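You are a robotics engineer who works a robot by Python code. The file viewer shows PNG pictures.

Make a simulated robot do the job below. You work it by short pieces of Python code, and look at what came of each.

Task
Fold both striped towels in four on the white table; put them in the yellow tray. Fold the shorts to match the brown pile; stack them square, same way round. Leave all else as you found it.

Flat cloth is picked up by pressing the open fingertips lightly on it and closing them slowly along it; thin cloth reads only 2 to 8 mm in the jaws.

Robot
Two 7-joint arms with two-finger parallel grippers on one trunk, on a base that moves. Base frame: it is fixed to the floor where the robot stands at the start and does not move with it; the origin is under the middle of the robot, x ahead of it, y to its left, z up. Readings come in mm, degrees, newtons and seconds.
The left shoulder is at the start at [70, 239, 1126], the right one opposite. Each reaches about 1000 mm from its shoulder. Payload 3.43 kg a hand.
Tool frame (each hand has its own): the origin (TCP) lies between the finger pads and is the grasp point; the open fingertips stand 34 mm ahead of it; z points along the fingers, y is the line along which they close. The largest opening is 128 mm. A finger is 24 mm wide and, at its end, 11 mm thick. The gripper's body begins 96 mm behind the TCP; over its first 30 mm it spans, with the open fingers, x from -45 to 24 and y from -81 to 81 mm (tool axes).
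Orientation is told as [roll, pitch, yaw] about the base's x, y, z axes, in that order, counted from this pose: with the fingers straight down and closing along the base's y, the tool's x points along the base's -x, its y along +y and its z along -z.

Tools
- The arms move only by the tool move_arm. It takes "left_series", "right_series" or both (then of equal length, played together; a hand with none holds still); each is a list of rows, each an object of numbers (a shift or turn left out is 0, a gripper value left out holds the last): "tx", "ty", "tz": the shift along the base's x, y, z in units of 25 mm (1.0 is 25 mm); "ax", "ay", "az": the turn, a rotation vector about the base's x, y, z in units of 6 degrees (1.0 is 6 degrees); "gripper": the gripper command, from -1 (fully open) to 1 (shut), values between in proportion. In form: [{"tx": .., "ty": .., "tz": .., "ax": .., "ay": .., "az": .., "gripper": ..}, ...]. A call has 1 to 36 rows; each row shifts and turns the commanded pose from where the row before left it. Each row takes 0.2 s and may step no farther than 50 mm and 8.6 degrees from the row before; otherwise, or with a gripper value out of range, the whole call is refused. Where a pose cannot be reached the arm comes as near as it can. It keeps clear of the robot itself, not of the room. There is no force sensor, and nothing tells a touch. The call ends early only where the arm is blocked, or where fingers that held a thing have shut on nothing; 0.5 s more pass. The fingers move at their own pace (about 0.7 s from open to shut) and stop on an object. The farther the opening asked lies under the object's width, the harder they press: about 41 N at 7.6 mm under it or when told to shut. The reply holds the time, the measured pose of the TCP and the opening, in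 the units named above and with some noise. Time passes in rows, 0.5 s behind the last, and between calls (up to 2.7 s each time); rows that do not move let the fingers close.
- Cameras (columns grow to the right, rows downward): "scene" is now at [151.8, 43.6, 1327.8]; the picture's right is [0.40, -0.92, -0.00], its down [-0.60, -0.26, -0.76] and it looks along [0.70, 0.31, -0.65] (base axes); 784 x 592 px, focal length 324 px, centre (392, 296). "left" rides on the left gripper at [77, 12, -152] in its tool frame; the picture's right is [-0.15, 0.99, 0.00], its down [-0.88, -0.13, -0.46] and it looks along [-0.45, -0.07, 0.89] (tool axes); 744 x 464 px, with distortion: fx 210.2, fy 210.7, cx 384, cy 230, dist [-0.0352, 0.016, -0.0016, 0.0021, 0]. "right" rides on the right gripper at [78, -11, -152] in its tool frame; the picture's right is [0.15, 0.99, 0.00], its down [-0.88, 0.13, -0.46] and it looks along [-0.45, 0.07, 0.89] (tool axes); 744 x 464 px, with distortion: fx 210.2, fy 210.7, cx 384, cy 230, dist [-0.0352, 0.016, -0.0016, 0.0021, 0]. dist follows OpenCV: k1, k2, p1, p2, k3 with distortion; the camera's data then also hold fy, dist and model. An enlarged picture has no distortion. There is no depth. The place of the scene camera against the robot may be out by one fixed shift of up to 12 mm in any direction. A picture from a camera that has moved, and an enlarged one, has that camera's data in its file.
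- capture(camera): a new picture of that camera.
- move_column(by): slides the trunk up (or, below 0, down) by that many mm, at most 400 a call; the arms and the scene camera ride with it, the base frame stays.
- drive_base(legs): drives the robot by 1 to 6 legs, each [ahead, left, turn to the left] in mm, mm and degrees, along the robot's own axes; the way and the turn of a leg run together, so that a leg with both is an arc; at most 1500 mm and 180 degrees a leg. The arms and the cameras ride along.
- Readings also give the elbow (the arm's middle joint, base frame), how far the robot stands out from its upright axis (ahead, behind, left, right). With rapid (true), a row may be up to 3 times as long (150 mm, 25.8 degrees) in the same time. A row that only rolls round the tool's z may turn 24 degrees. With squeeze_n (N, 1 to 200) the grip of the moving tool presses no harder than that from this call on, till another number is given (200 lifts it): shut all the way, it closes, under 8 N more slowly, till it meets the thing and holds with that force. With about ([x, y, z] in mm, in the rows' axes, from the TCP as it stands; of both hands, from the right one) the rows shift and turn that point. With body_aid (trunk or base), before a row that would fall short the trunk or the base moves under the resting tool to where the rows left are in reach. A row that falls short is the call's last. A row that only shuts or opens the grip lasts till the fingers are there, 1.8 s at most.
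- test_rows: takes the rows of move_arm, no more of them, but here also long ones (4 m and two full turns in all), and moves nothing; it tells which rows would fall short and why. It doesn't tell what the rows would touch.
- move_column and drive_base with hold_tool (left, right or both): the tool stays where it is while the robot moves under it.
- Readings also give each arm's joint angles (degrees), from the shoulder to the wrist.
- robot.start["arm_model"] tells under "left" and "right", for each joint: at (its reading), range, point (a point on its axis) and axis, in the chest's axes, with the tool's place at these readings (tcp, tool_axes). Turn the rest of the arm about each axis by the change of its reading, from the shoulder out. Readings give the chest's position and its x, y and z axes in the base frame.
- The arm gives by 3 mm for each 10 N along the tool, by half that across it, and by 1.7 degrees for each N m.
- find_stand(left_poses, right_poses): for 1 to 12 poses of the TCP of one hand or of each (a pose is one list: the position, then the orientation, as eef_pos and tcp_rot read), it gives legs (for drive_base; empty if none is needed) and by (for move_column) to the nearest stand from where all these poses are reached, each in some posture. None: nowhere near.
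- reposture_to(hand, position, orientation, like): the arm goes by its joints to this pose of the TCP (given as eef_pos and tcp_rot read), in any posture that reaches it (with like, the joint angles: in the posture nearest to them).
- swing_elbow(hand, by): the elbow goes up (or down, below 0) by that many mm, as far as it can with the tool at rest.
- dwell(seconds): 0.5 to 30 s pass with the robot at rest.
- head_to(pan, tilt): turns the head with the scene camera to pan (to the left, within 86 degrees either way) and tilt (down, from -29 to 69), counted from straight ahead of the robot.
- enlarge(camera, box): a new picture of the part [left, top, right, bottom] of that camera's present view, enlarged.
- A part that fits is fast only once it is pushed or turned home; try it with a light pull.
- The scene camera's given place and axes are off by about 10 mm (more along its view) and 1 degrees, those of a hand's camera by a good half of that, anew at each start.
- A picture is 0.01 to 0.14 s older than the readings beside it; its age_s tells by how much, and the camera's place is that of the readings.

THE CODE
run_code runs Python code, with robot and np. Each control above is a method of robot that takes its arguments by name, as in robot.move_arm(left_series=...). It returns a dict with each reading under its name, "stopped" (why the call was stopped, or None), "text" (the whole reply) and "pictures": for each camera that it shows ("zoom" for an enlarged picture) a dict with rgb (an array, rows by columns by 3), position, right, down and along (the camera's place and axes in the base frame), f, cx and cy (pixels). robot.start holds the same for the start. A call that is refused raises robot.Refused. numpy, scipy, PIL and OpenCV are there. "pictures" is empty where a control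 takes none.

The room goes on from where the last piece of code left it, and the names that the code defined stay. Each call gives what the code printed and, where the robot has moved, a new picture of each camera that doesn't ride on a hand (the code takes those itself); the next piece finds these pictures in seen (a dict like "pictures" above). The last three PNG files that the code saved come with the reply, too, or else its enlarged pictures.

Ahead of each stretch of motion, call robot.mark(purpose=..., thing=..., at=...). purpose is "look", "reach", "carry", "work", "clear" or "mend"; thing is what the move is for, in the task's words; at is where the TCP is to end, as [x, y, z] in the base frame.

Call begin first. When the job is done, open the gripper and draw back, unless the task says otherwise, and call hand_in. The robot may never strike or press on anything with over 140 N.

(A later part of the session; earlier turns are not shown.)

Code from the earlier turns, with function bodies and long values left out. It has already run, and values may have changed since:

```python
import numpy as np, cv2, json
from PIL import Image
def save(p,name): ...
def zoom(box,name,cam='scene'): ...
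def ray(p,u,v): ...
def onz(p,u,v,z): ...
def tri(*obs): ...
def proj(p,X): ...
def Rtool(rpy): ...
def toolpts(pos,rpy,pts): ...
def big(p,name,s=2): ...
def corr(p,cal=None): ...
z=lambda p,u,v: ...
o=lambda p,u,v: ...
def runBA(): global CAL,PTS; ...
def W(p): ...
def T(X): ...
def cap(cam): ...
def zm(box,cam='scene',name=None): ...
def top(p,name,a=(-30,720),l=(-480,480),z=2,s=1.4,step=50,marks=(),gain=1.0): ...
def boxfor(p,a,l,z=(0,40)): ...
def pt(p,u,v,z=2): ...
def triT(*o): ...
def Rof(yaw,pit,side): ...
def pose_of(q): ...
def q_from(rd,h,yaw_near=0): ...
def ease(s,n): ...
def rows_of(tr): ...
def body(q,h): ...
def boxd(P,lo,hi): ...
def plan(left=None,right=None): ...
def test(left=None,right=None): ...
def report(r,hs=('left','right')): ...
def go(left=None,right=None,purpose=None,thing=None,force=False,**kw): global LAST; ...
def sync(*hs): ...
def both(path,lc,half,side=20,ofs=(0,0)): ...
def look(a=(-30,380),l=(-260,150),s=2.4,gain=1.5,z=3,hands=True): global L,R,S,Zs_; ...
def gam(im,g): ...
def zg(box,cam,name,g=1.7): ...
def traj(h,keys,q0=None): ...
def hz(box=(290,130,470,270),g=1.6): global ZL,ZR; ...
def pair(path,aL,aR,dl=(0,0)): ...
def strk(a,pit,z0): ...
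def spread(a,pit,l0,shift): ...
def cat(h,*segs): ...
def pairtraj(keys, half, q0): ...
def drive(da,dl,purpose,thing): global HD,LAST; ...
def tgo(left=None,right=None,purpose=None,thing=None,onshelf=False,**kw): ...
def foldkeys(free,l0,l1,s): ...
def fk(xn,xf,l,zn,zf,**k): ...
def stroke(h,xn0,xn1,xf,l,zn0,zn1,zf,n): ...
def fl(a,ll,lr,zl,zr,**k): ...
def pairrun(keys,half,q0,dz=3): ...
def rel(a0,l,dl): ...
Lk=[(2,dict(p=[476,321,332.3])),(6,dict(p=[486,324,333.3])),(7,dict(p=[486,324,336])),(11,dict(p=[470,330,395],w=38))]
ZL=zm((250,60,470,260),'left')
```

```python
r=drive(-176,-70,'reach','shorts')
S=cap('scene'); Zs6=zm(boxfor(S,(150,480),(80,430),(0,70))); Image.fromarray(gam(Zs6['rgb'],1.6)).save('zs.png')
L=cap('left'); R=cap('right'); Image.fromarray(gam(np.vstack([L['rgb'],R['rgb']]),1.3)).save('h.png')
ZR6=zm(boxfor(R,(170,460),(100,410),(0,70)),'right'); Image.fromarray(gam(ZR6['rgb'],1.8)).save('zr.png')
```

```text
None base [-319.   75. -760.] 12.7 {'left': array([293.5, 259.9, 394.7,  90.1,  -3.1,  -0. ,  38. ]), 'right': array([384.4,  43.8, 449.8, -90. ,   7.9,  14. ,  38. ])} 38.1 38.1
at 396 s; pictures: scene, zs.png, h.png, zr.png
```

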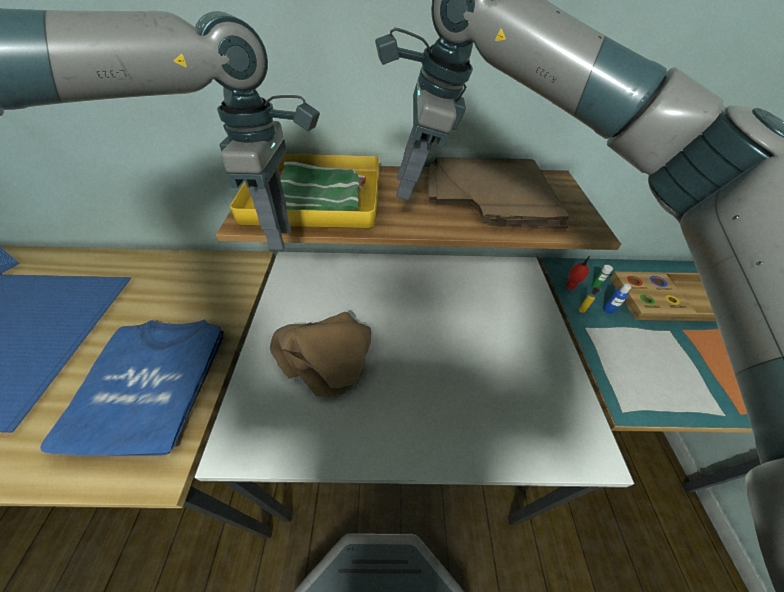

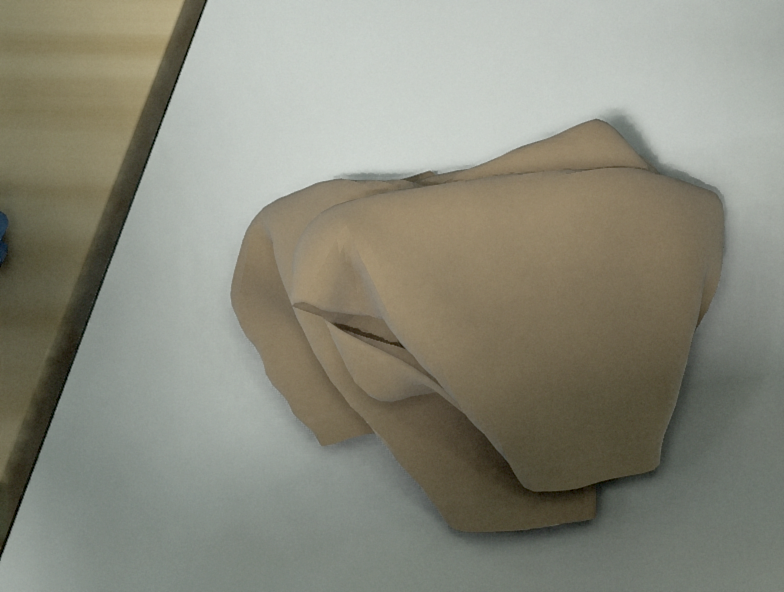

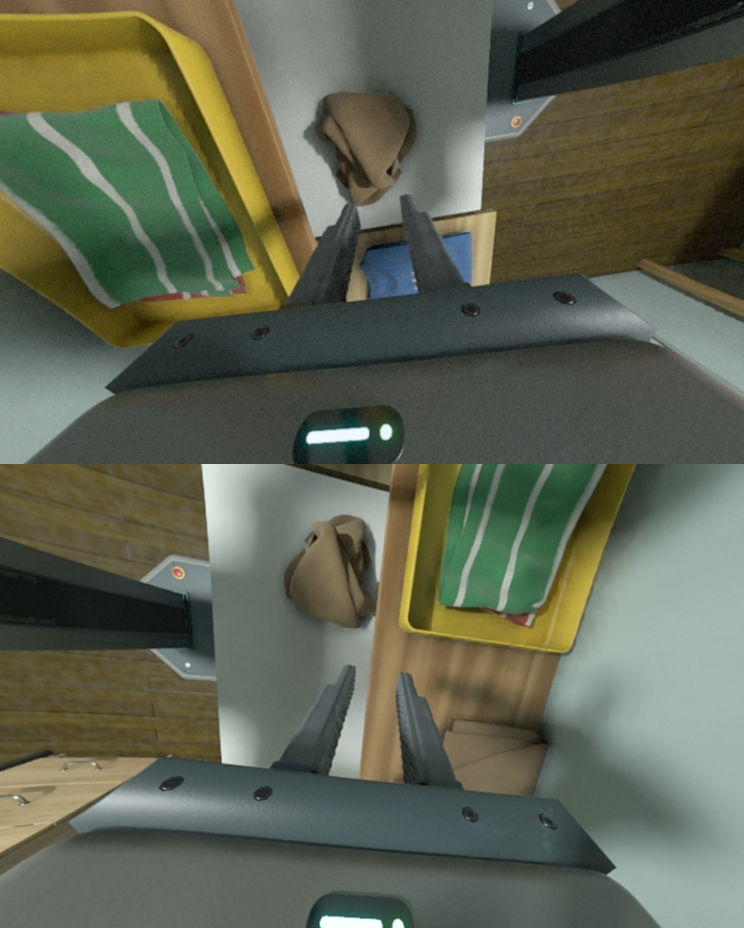

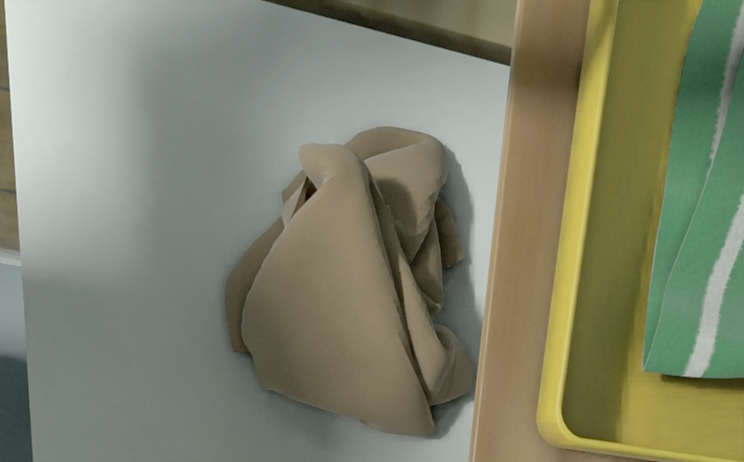

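```python
def enh(rgb,lo=None,hi=None,g=1.0):
    x=cv2.GaussianBlur(rgb,(0,0),0.8).astype(float); y=x.mean(2)
    m=(x[...,0]-x[...,2]>12)
    lo=np.percentile(y[m],0.5) if lo is None else lo; hi=np.percentile(y[m],99.7) if hi is None else hi
    return (255*np.clip((x-lo*0.8)/(hi*1.25-lo*0.8),0,1)**(1/g)).astype('u1')
ZL6=zm((270,85,470,210),'left'); Image.fromarray(enh(ZL6['rgb'])).resize((1116,696),Image.BICUBIC).save('zl.png')
ZR6=zm((235,45,430,170),'right'); Image.fromarray(enh(ZR6['rgb'])).resize((1116,696),Image.BICUBIC).save('zr.png')
Zs6=zm((262,305,382,402)); Image.fromarray(enh(Zs6['rgb'])).resize((1176,888),Image.BICUBIC).save('zs.png')
```

```text
at 396 s; pictures: zl.png, zr.png, zs.png
```

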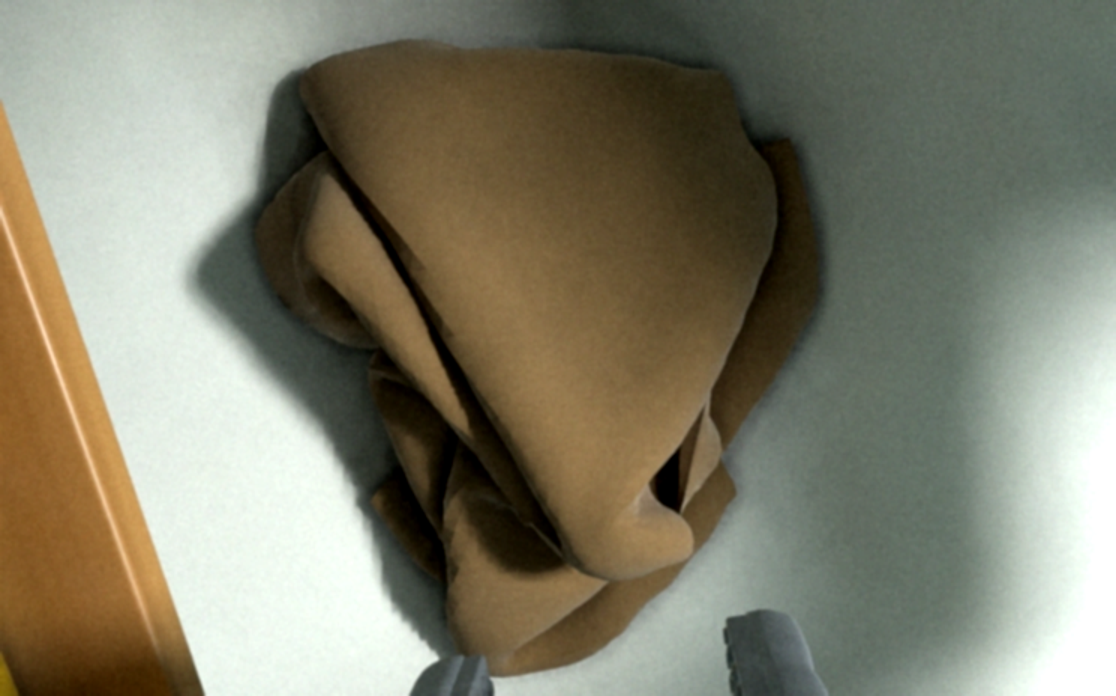

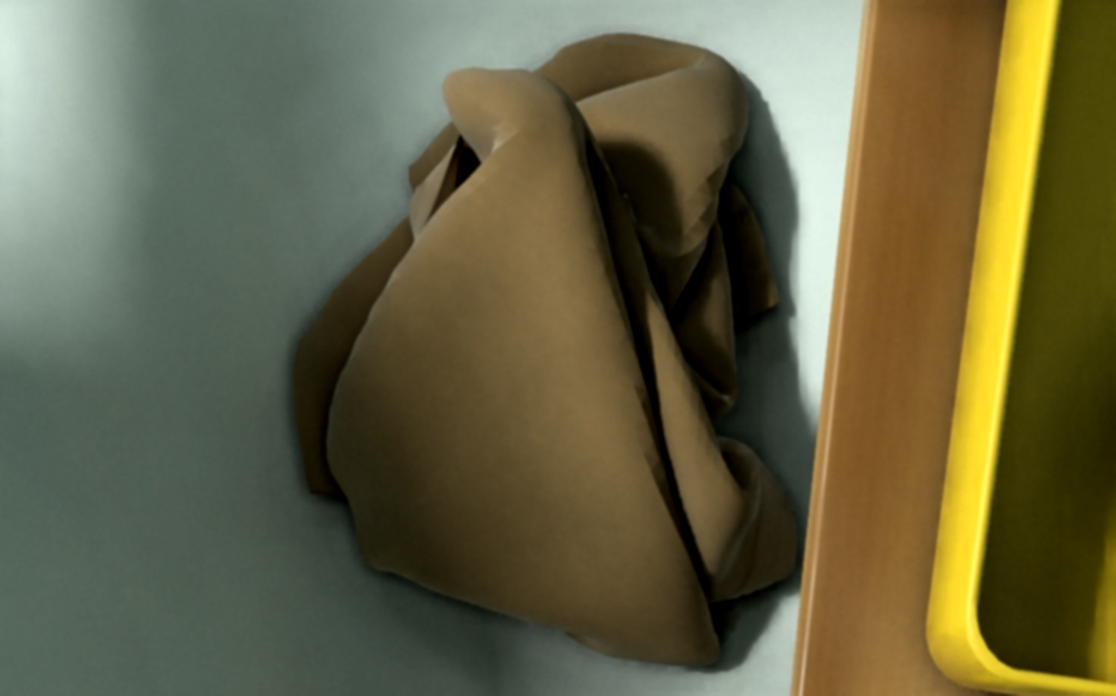

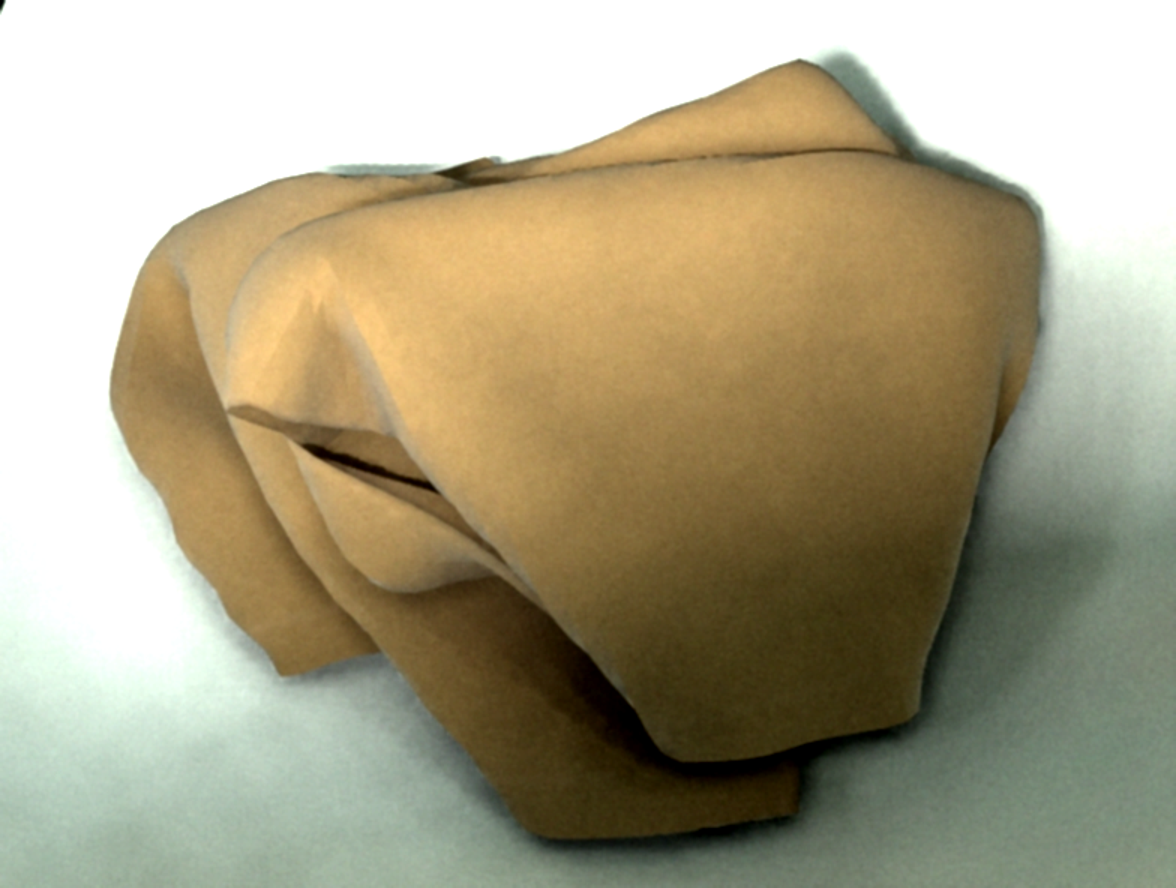

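```python
s=lambda p,u,v:(p,u/1.5,v/1.5)
print('C1',triT(s(Zs6,283,676),s(ZL6,736,492),s(ZR6,410,172)))
print('C2',triT(s(Zs6,797,815),s(ZL6,791,139),s(ZR6,310,492)))
print('C3',triT(s(Zs6,918,712),s(ZL6,725,73),s(ZR6,372,567)))
print('C4',triT(s(Zs6,490,159),s(ZL6,373,498),s(ZR6,778,305)))
print('C5',triT(s(Zs6,229,410),s(ZL6,692,545),s(ZR6,446,78)))
print('far right',triT(s(Zs6,1032,210),s(ZL6,303,75),s(ZR6,716,660)))
print('bend',triT(s(Zs6,540,836),s(ZL6,821,285),s(ZR6,295,350)))
print('topbend',triT(s(Zs6,680,758),s(ZL6,775,185),s(ZR6,328,450)))
print('peak2',triT(s(Zs6,800,60),s(ZL6,305,245),s(ZR6,745,505)))
```

```text
C1 (array([225.6, 316.1,   3.2]), [0.7, 0.4, 0.6])
C2 (array([185.4, 169.6,   7.3]), [1.0, 0.4, 0.8])
C3 (array([213.7, 139.9,  10.1]), [1.9, 2.7, 1.2])
C4 (array([400.3, 288.6,  10.4]), [1.3, 0.6, 0.8])
C5 (array([256.2, 317.3,  91.4]), [0.4, 1.4, 1.3])
far right (array([385.8, 117.2,   8.3]), [1.3, 0.5, 1.6])
bend (array([177.6, 232. ,   9.5]), [3.6, 2.7, 0.9])
topbend (array([195.7, 191.3,  20.5]), [8.2, 5.0, 3.3])
peak2 (array([388.8, 181.9,  77.9]), [0.9, 1.9, 1.3])
at 396 s; pictures: none, as the robot has not moved
```

```python
Lk=[(6,dict(p=[235,320,270])),(13,dict(p=[195,365,70],yaw=100,pit=0,side=-4,w=40))]
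Rk=[(5,dict(p=[270,50,405])),(9,dict(p=[205,65,270])),(15,dict(p=[165,95,70],yaw=-100,pit=0,side=4,w=40))]
r=tgo(Lk,Rk,'reach','shorts')
ZL7=zm((220,0,520,210),'left'); Image.fromarray(enh(ZL7['rgb'])).resize((1116,696),Image.BICUBIC).save('zl.png')
ZR7=zm((260,0,560,210),'right'); Image.fromarray(enh(ZR7['rgb'])).resize((1116,696),Image.BICUBIC).save('zr.png')
```

```text
left rows 15 max step 33 mm 1.0 deg; shelf gap 80; lowest 68.8
right rows 15 max step 43 mm 1.2 deg; shelf gap 116; lowest 68.8
hand gap 43
t 399.9
left cmd [195. 365.  70. 100.   0.  -4.  40.] 
   err [-0.1  0.4 -0.1 -0.2 -0.   0. ] w 38.1 j [81.1, 51.8, -115.0, 110.1, -106.0, 58.9, -17.2] elbow [ 34. 632. 506.]
right cmd [ 165.   95.   70. -100.    0.    4.   40.] 
   err [-0.9 -0.1  0.2  0.2  0.1 -0.1] w 40.9 j [65.3, 17.0, -95.1, 105.0, -116.5, 80.7, 10.3] elbow [ 132. -259.  388.]
at 400 s; pictures: scene, zl.png, zr.png
```

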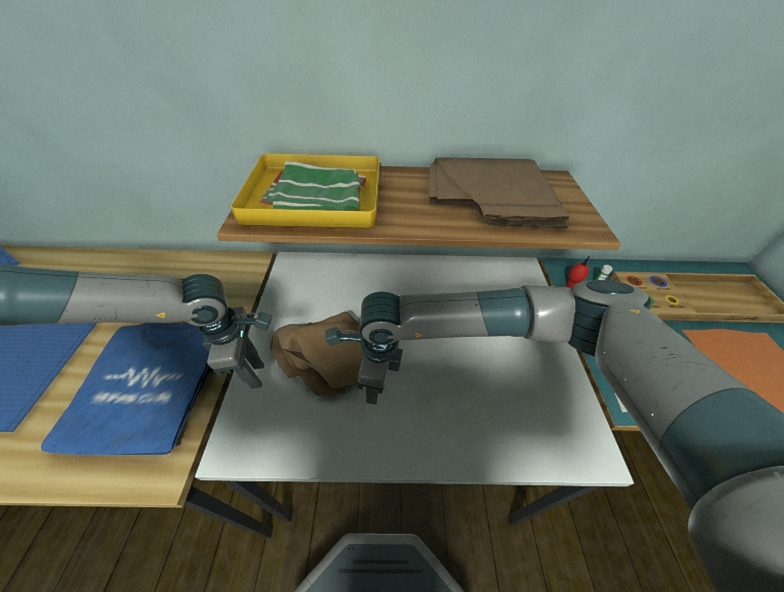

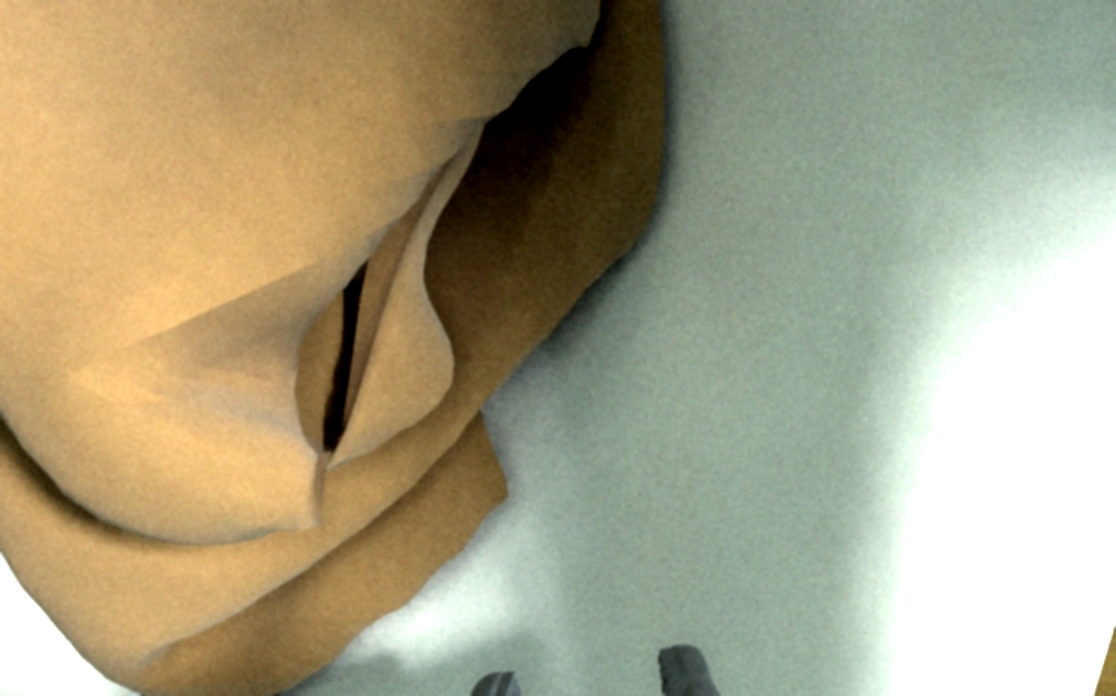

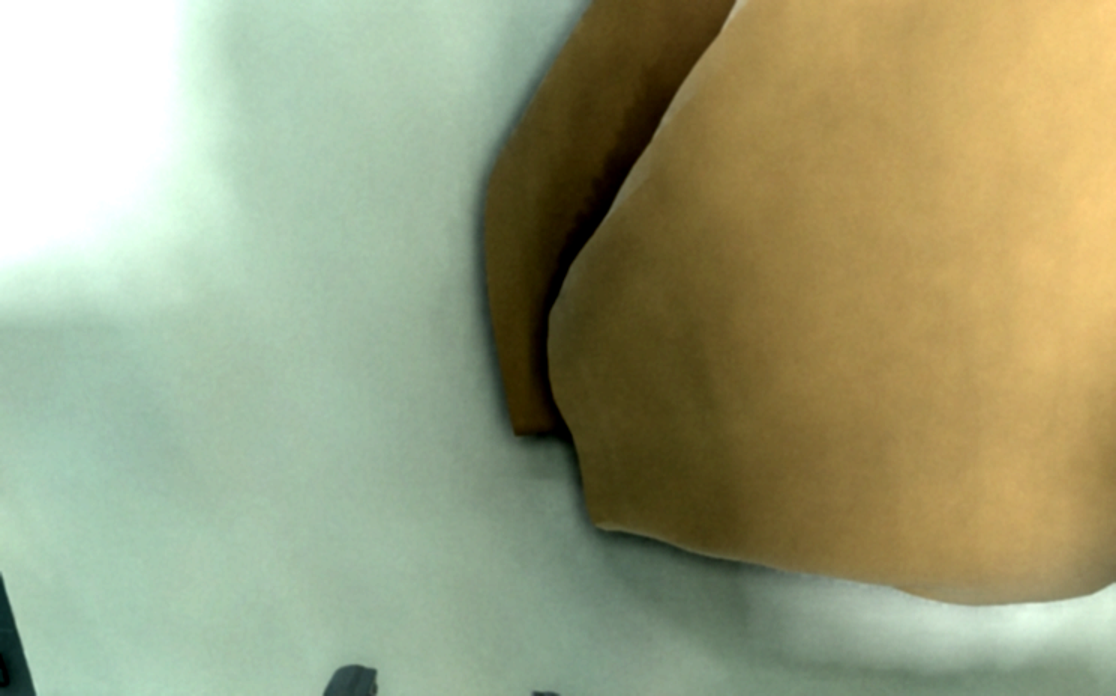

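```python
Za=zm((385,105,485,180),'right'); Zb=zm((460,120,620,210),'right')
Image.fromarray(np.vstack([gam(Za['rgb'],1.7),gam(Zb['rgb'],1.5)])).save('zr.png')
R=cap('right'); top(R,'zt.png',a=(150,430),l=(80,300),z=12,s=3.4,gain=1.5)
Zc=zm((400,90,470,170),'left'); Image.fromarray(gam(Zc['rgb'],1.5)).save('zl.png')
```

```text
at 400 s; pictures: zr.png, zt.png, zl.png
```

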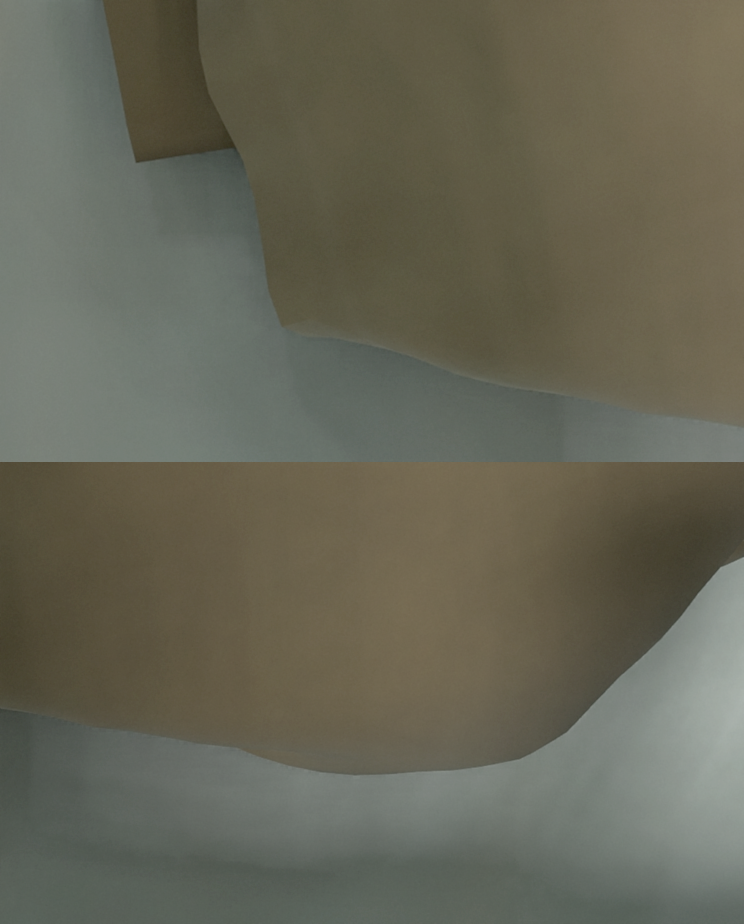

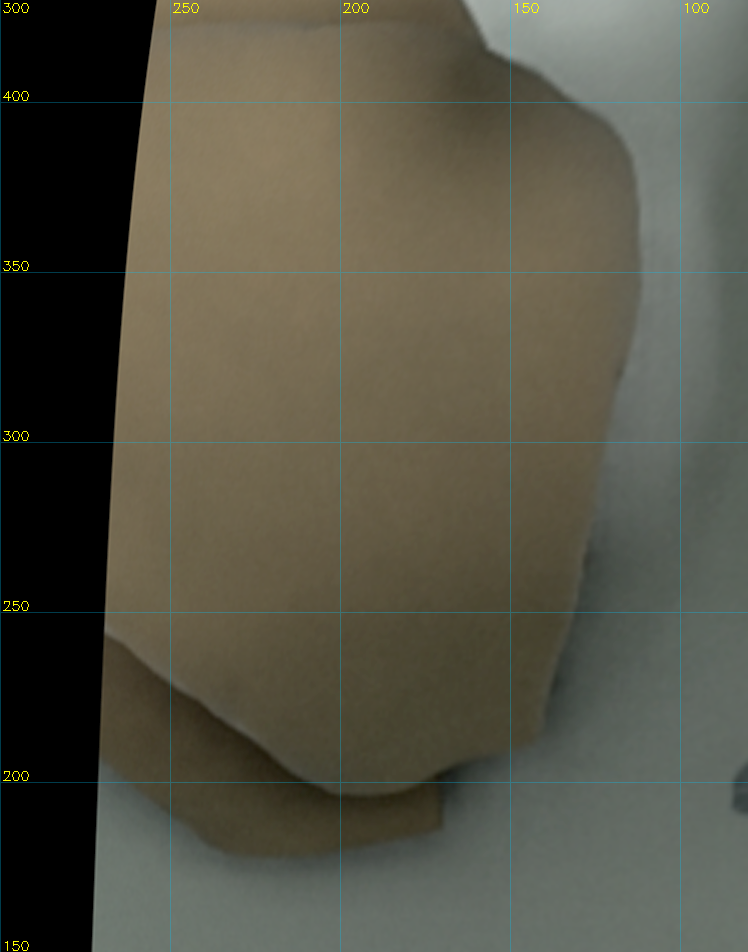

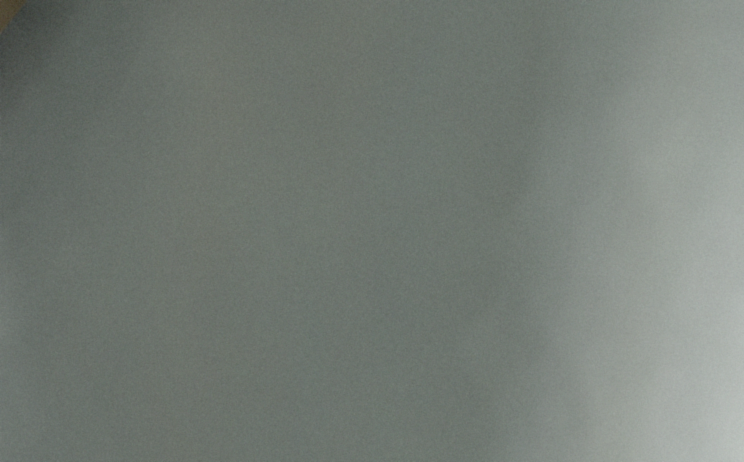

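```python
Rk=cat('right',[(4,dict(p=[236,140,42],w=50)),(7,dict(p=[243,147,10],side=0)),(10,dict(p=[243,147,-1.5]))],[(1,{}),(10,{'w':14}),(11,{'w':0}),(13,{})])
r=tgo(None,Rk,'reach','shorts')
Rk=[(2,dict(d=[0,-2,15])),(7,dict(p=[225,105,120]))]
r=tgo(None,Rk,'work','shorts')
S=cap('scene'); Z=zg((250,270,450,420),'scene','z0.png',1.5); hz((200,0,570,280),1.4)
```

```text
right rows 23 max step 30 mm 0.7 deg; shelf gap 84; lowest -1.5
hand gap 11
t 404.9
right cmd [ 243.   147.    -1.5 -100.     0.     0.     0. ] 
   err [-0.8  1.   7.9  0.2  0.2  0.3] w 5.2 j [63.4, 4.2, -96.2, 76.3, -114.8, 76.2, -3.4] elbow [ 135. -164.  370.]
right rows 7 max step 32 mm 0.0 deg; shelf gap 70; lowest -1.5
hand gap 11
t 407.0
right cmd [ 225.  105.  120. -100.    0.    0.    0.] 
   err [-1.   0.5  0.1  0.1 -0.  -0.1] w 3.8 j [71.4, 12.5, -92.2, 95.7, -108.9, 85.7, 4.2] elbow [ 155. -225.  428.]
at 407 s; pictures: scene, z0.png, hz.png
```

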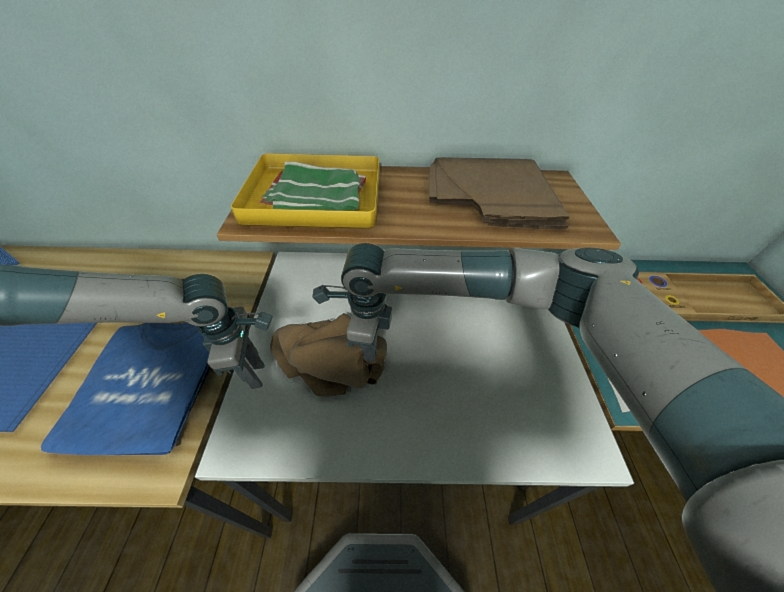

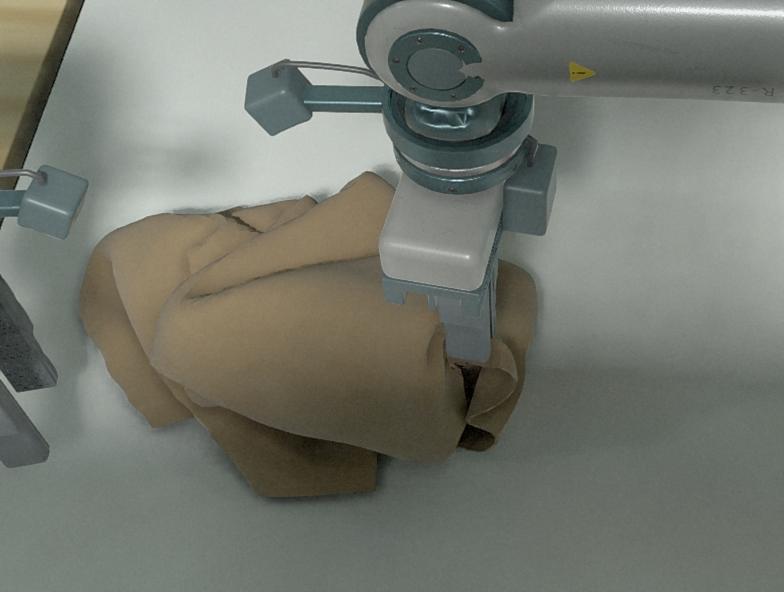

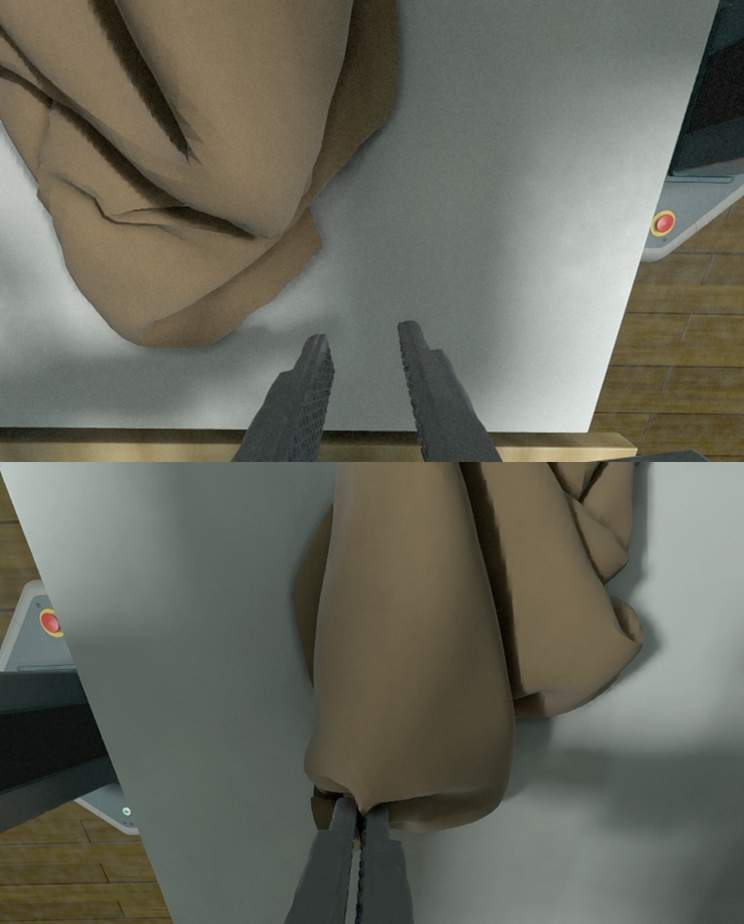

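```python
Z=zg((345,335,405,395),'scene','z1.png',1.7)
Rk=[(6,dict(p=[195,45,300],side=8)),(13,dict(p=[175,-60,500],side=22,yaw=-95))]
r=tgo(None,Rk,'work','shorts')
S=cap('scene'); Z=zg((270,190,560,420),'scene','z0.png',1.4); L=cap('left'); R=cap('right'); Image.fromarray(gam(np.vstack([L['rgb'],R['rgb']]),1.3)).save('h.png')
```

```text
right rows 13 max step 33 mm 2.3 deg; shelf gap 75; lowest 120.0
hand gap 53
t 411.4
right cmd [175. -60. 500. -95.   0.  22.   0.] 
   err [-0.6 -0.7  0.6 -0.1 -0.  -0.2] w 3.8 j [92.7, 44.7, -60.7, 118.0, -68.1, 94.8, -5.7] elbow [  76. -446.  596.]
at 412 s; pictures: scene, z1.png, z0.png, h.png
```

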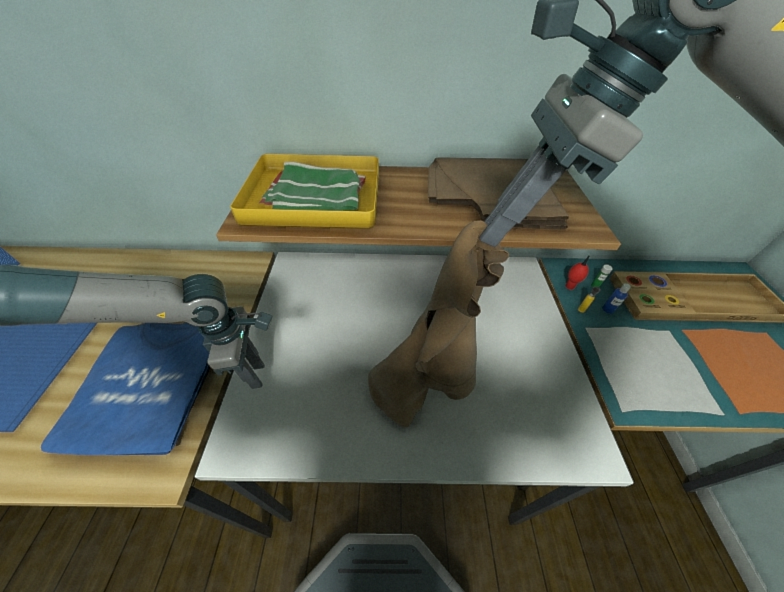

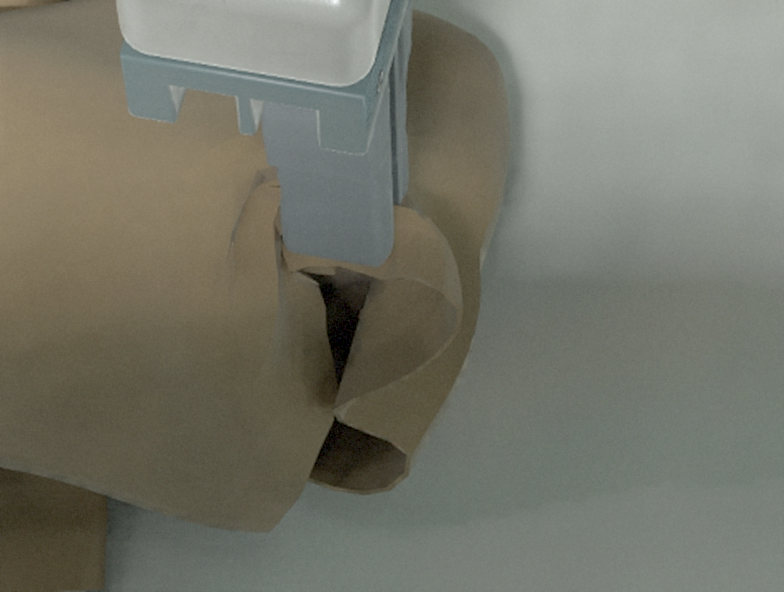

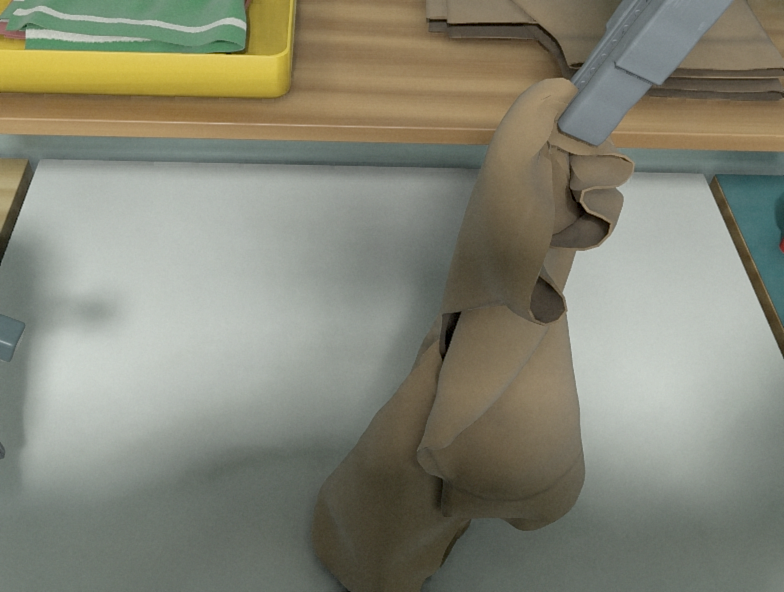

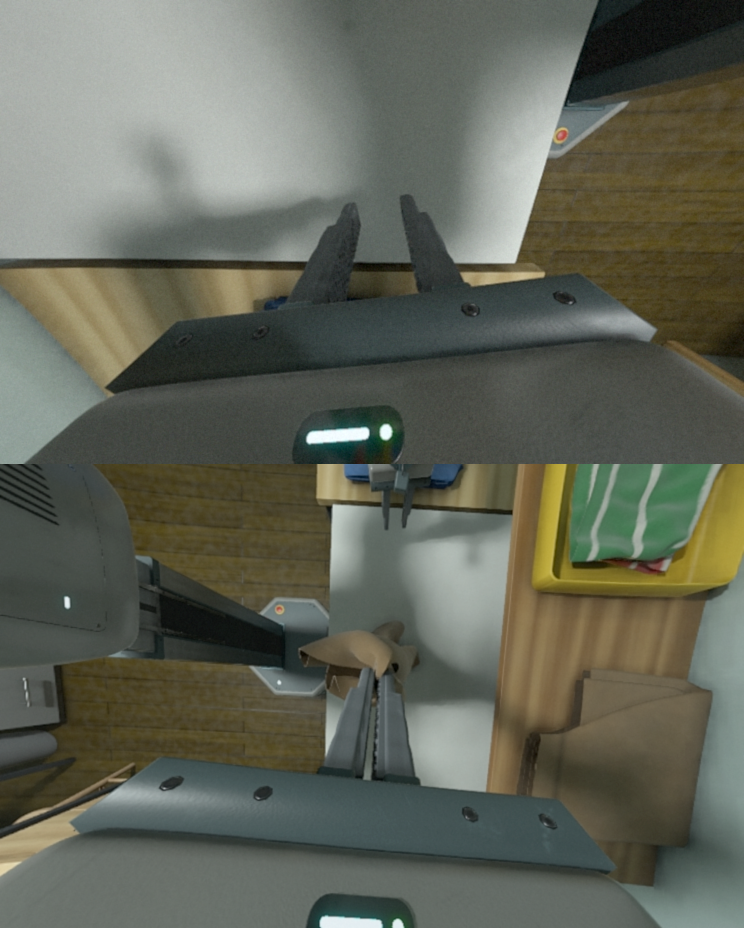

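```python
Za=zg((405,210,545,330),'scene','za.png',1.4); Zb=zg((355,305,515,435),'scene','zb.png',1.9); Zc=zg((285,140,435,250),'right','zc.png',1.4)
```

```text
at 415 s; pictures: za.png, zb.png, zc.png
```

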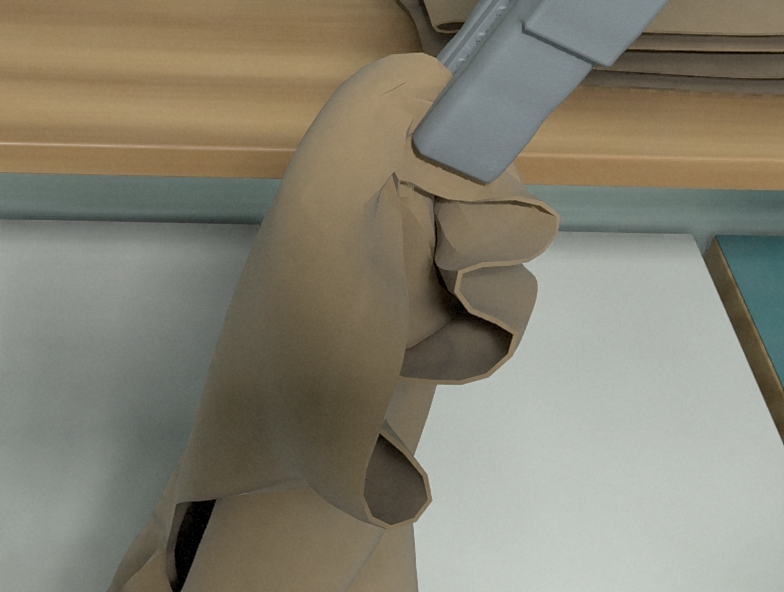

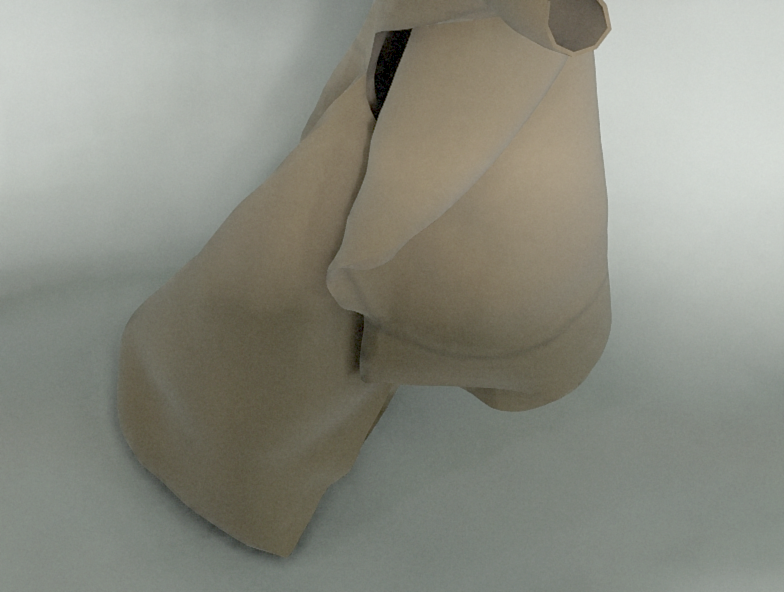

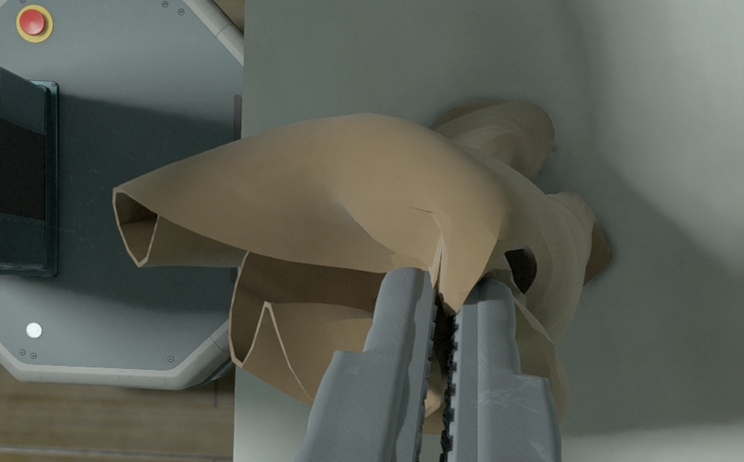

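```python
Zd=zm((362,365,442,432)); Image.fromarray(enh(Zd['rgb'])).save('za.png')
Ze=zm((405,325,485,405)); Image.fromarray(enh(Ze['rgb'])).save('zb.png')
Zf=zm((415,270,495,345)); Image.fromarray(enh(Zf['rgb'])).save('zc.png')
print(pt(Zb,288,556,3),pt(Zb,122,420,5),pt(Zb,362,442,3))
```

```text
[108.6   5.1   3. ] [178.7  92.3   5. ] [169.5 -36.7   3. ]
at 416 s; pictures: za.png, zb.png, zc.png
```

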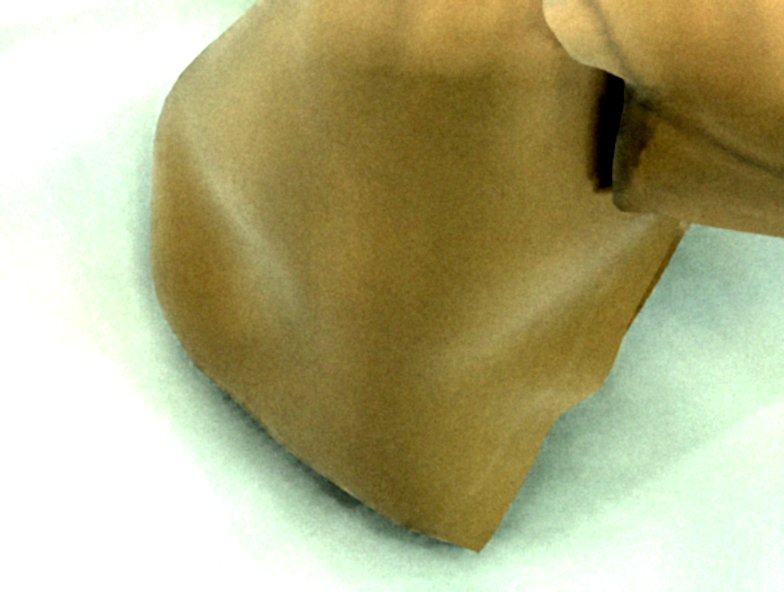

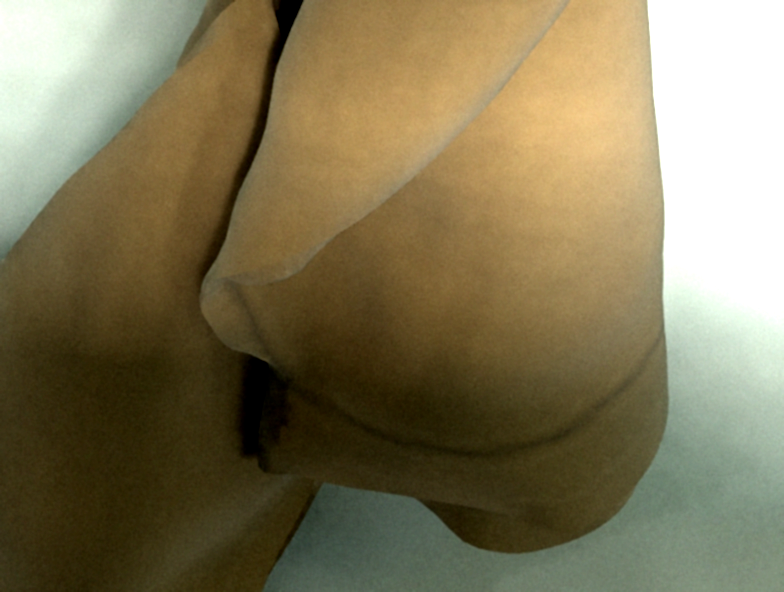

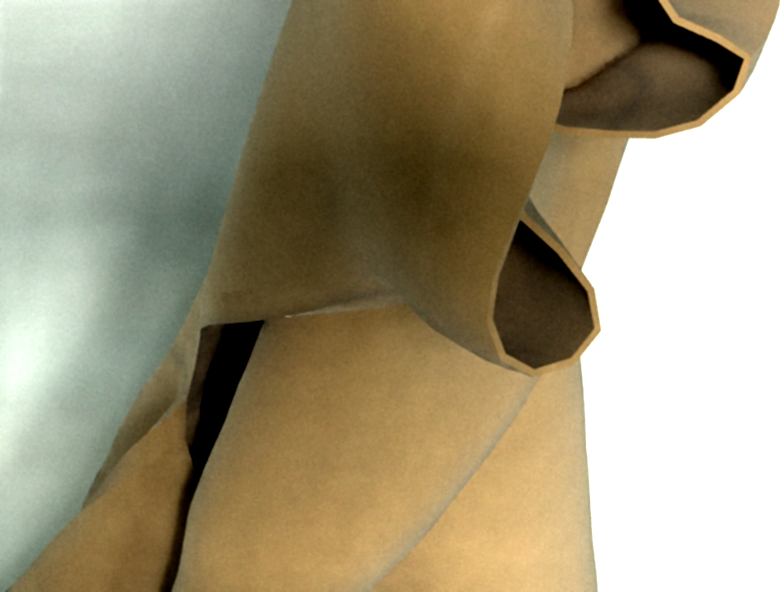

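```python
Lk=[(5,dict(p=[150,260,78])),(12,dict(p=[118,62,55],yaw=135,side=-4,w=46))]
Rk=[(10,dict(p=[185,-215,425],side=24))]
r=tgo(Lk,Rk,'reach','shorts',main='left')
S=cap('scene'); Z=zg((340,200,640,440),'scene','z0.png',1.4); ZL=zm((250,20,520,230),'left'); Image.fromarray(gam(ZL['rgb'],1.6)).save('zl.png')
top(ZL,'zt.png',a=(60,240),l=(-110,110),z=4,s=4,step=20,gain=1.6)
```

```text
left rows 12 max step 33 mm 3.4 deg; shelf gap 108; lowest 52.7
right rows 12 max step 21 mm 0.2 deg; shelf gap 215; lowest 419.7
hand gap 226
t 419.3
left cmd [118.  62.  55. 135.   0.  -4.  46.] 
   err [ 0.1 -0.6  0.7  0.1  0.   0. ] w 44.1 j [69.9, 16.8, -106.0, 111.2, -117.4, 73.9, 55.3] elbow [141. 408. 412.]
right cmd [ 185. -215.  425.  -95.    0.   24.    0.] 
   err [-0.6 -0.8  0.5 -0.3  0.  -0.1] w 3.8 j [80.6, 65.6, -59.4, 115.9, -68.9, 92.4, -31.1] elbow [ -45. -544.  548.]
at 420 s; pictures: scene, z0.png, zl.png, zt.png
```

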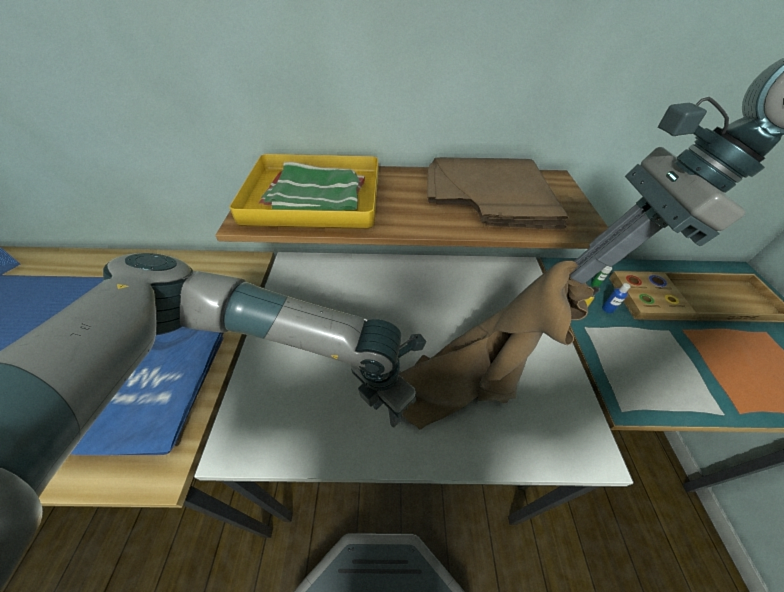

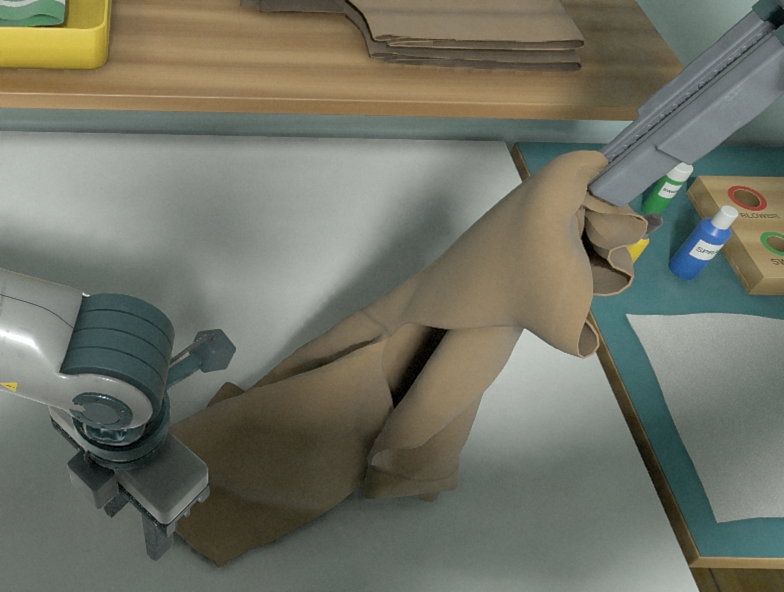

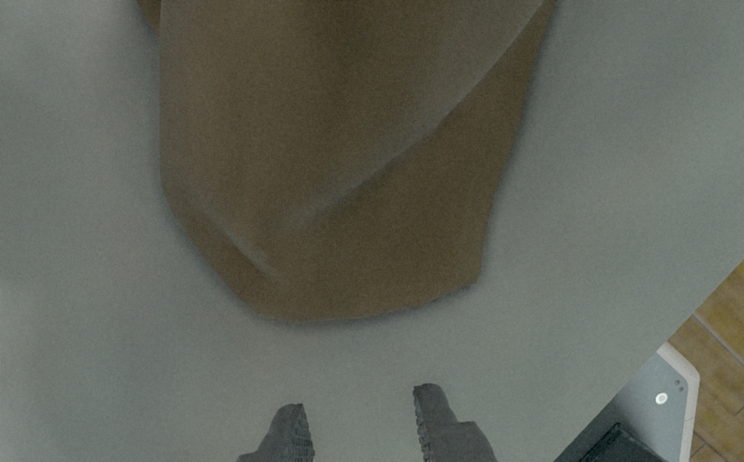

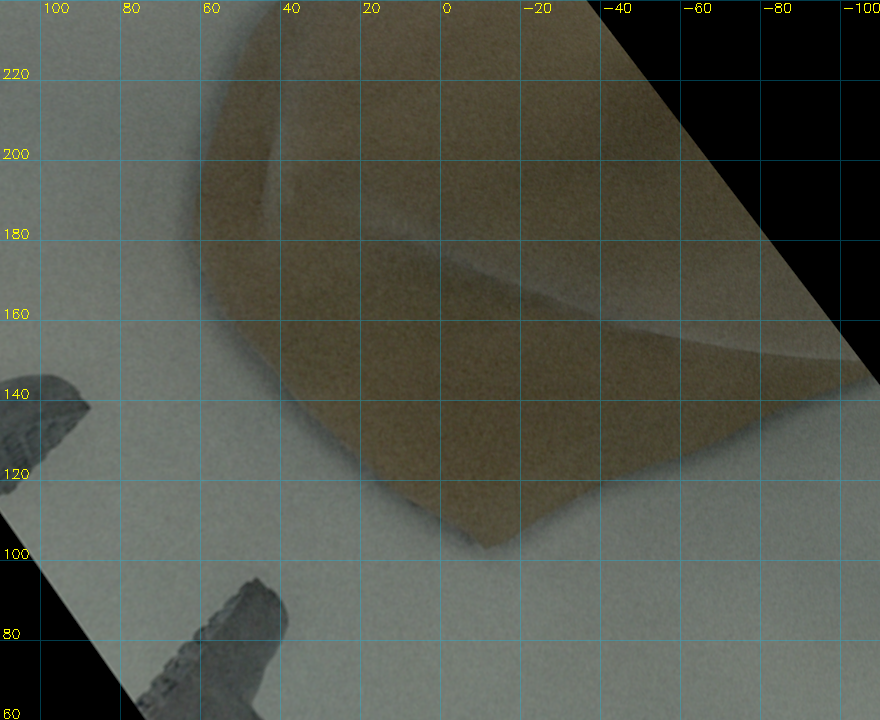

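```python
Lk=cat('left',[(4,dict(p=[133,-4,26])),(6,dict(p=[138,-14,8],yaw=115,side=0,w=44)),(8,dict(p=[138,-14,-1.5]))],[(1,{}),(9,{'w':14}),(10,{'w':0}),(12,{})])
r=tgo(Lk,None,'reach','shorts')
Lk=[(2,dict(d=[0,4,20])),(8,dict(p=[160,140,215])),(16,dict(p=[190,290,450],yaw=90,side=-28))]
Rk=[(16,dict(p=[190,-190,470],yaw=-90,side=28))]
r=tgo(Lk,Rk,'work','shorts',main='left')
S=cap('scene'); Z=zg((190,190,640,450),'scene','z0.png',1.4); L=cap('left'); R=cap('right'); Image.fromarray(gam(np.vstack([L['rgb'],R['rgb']]),1.3)).save('h.png')
```

```text
left rows 20 max step 24 mm 4.6 deg; shelf gap 180; lowest -1.5
hand gap 173
t 424.0
left cmd [138.  -14.   -1.5 115.    0.    0.    0. ] 
   err [ 0.6 -1.8  5.4 -0.2  0.5 -0.1] w 7.7 j [67.9, 2.7, -109.7, 92.5, -114.9, 71.7, 32.4] elbow [145. 303. 394.]
left rows 16 max step 51 mm 2.6 deg; shelf gap 141; lowest -1.5
right rows 16 max step 3 mm 0.4 deg; shelf gap 215; lowest 419.7
hand gap 178
 every row is in reach
Traceback (most recent call last):
  File "code140", line 5, in <module>
    r=tgo(Lk,Rk,'work','shorts',main='left')
  File "code80", line 8, in tgo
    if 'every row is in reach' not in t_ or not ok: print(buf.getvalue(),t_); raise Exception('not run')
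                                                                              ^^^^^^^^^^^^^^^^^^^^^^^^^^
Exception: not run
at 424 s; pictures: scene
```

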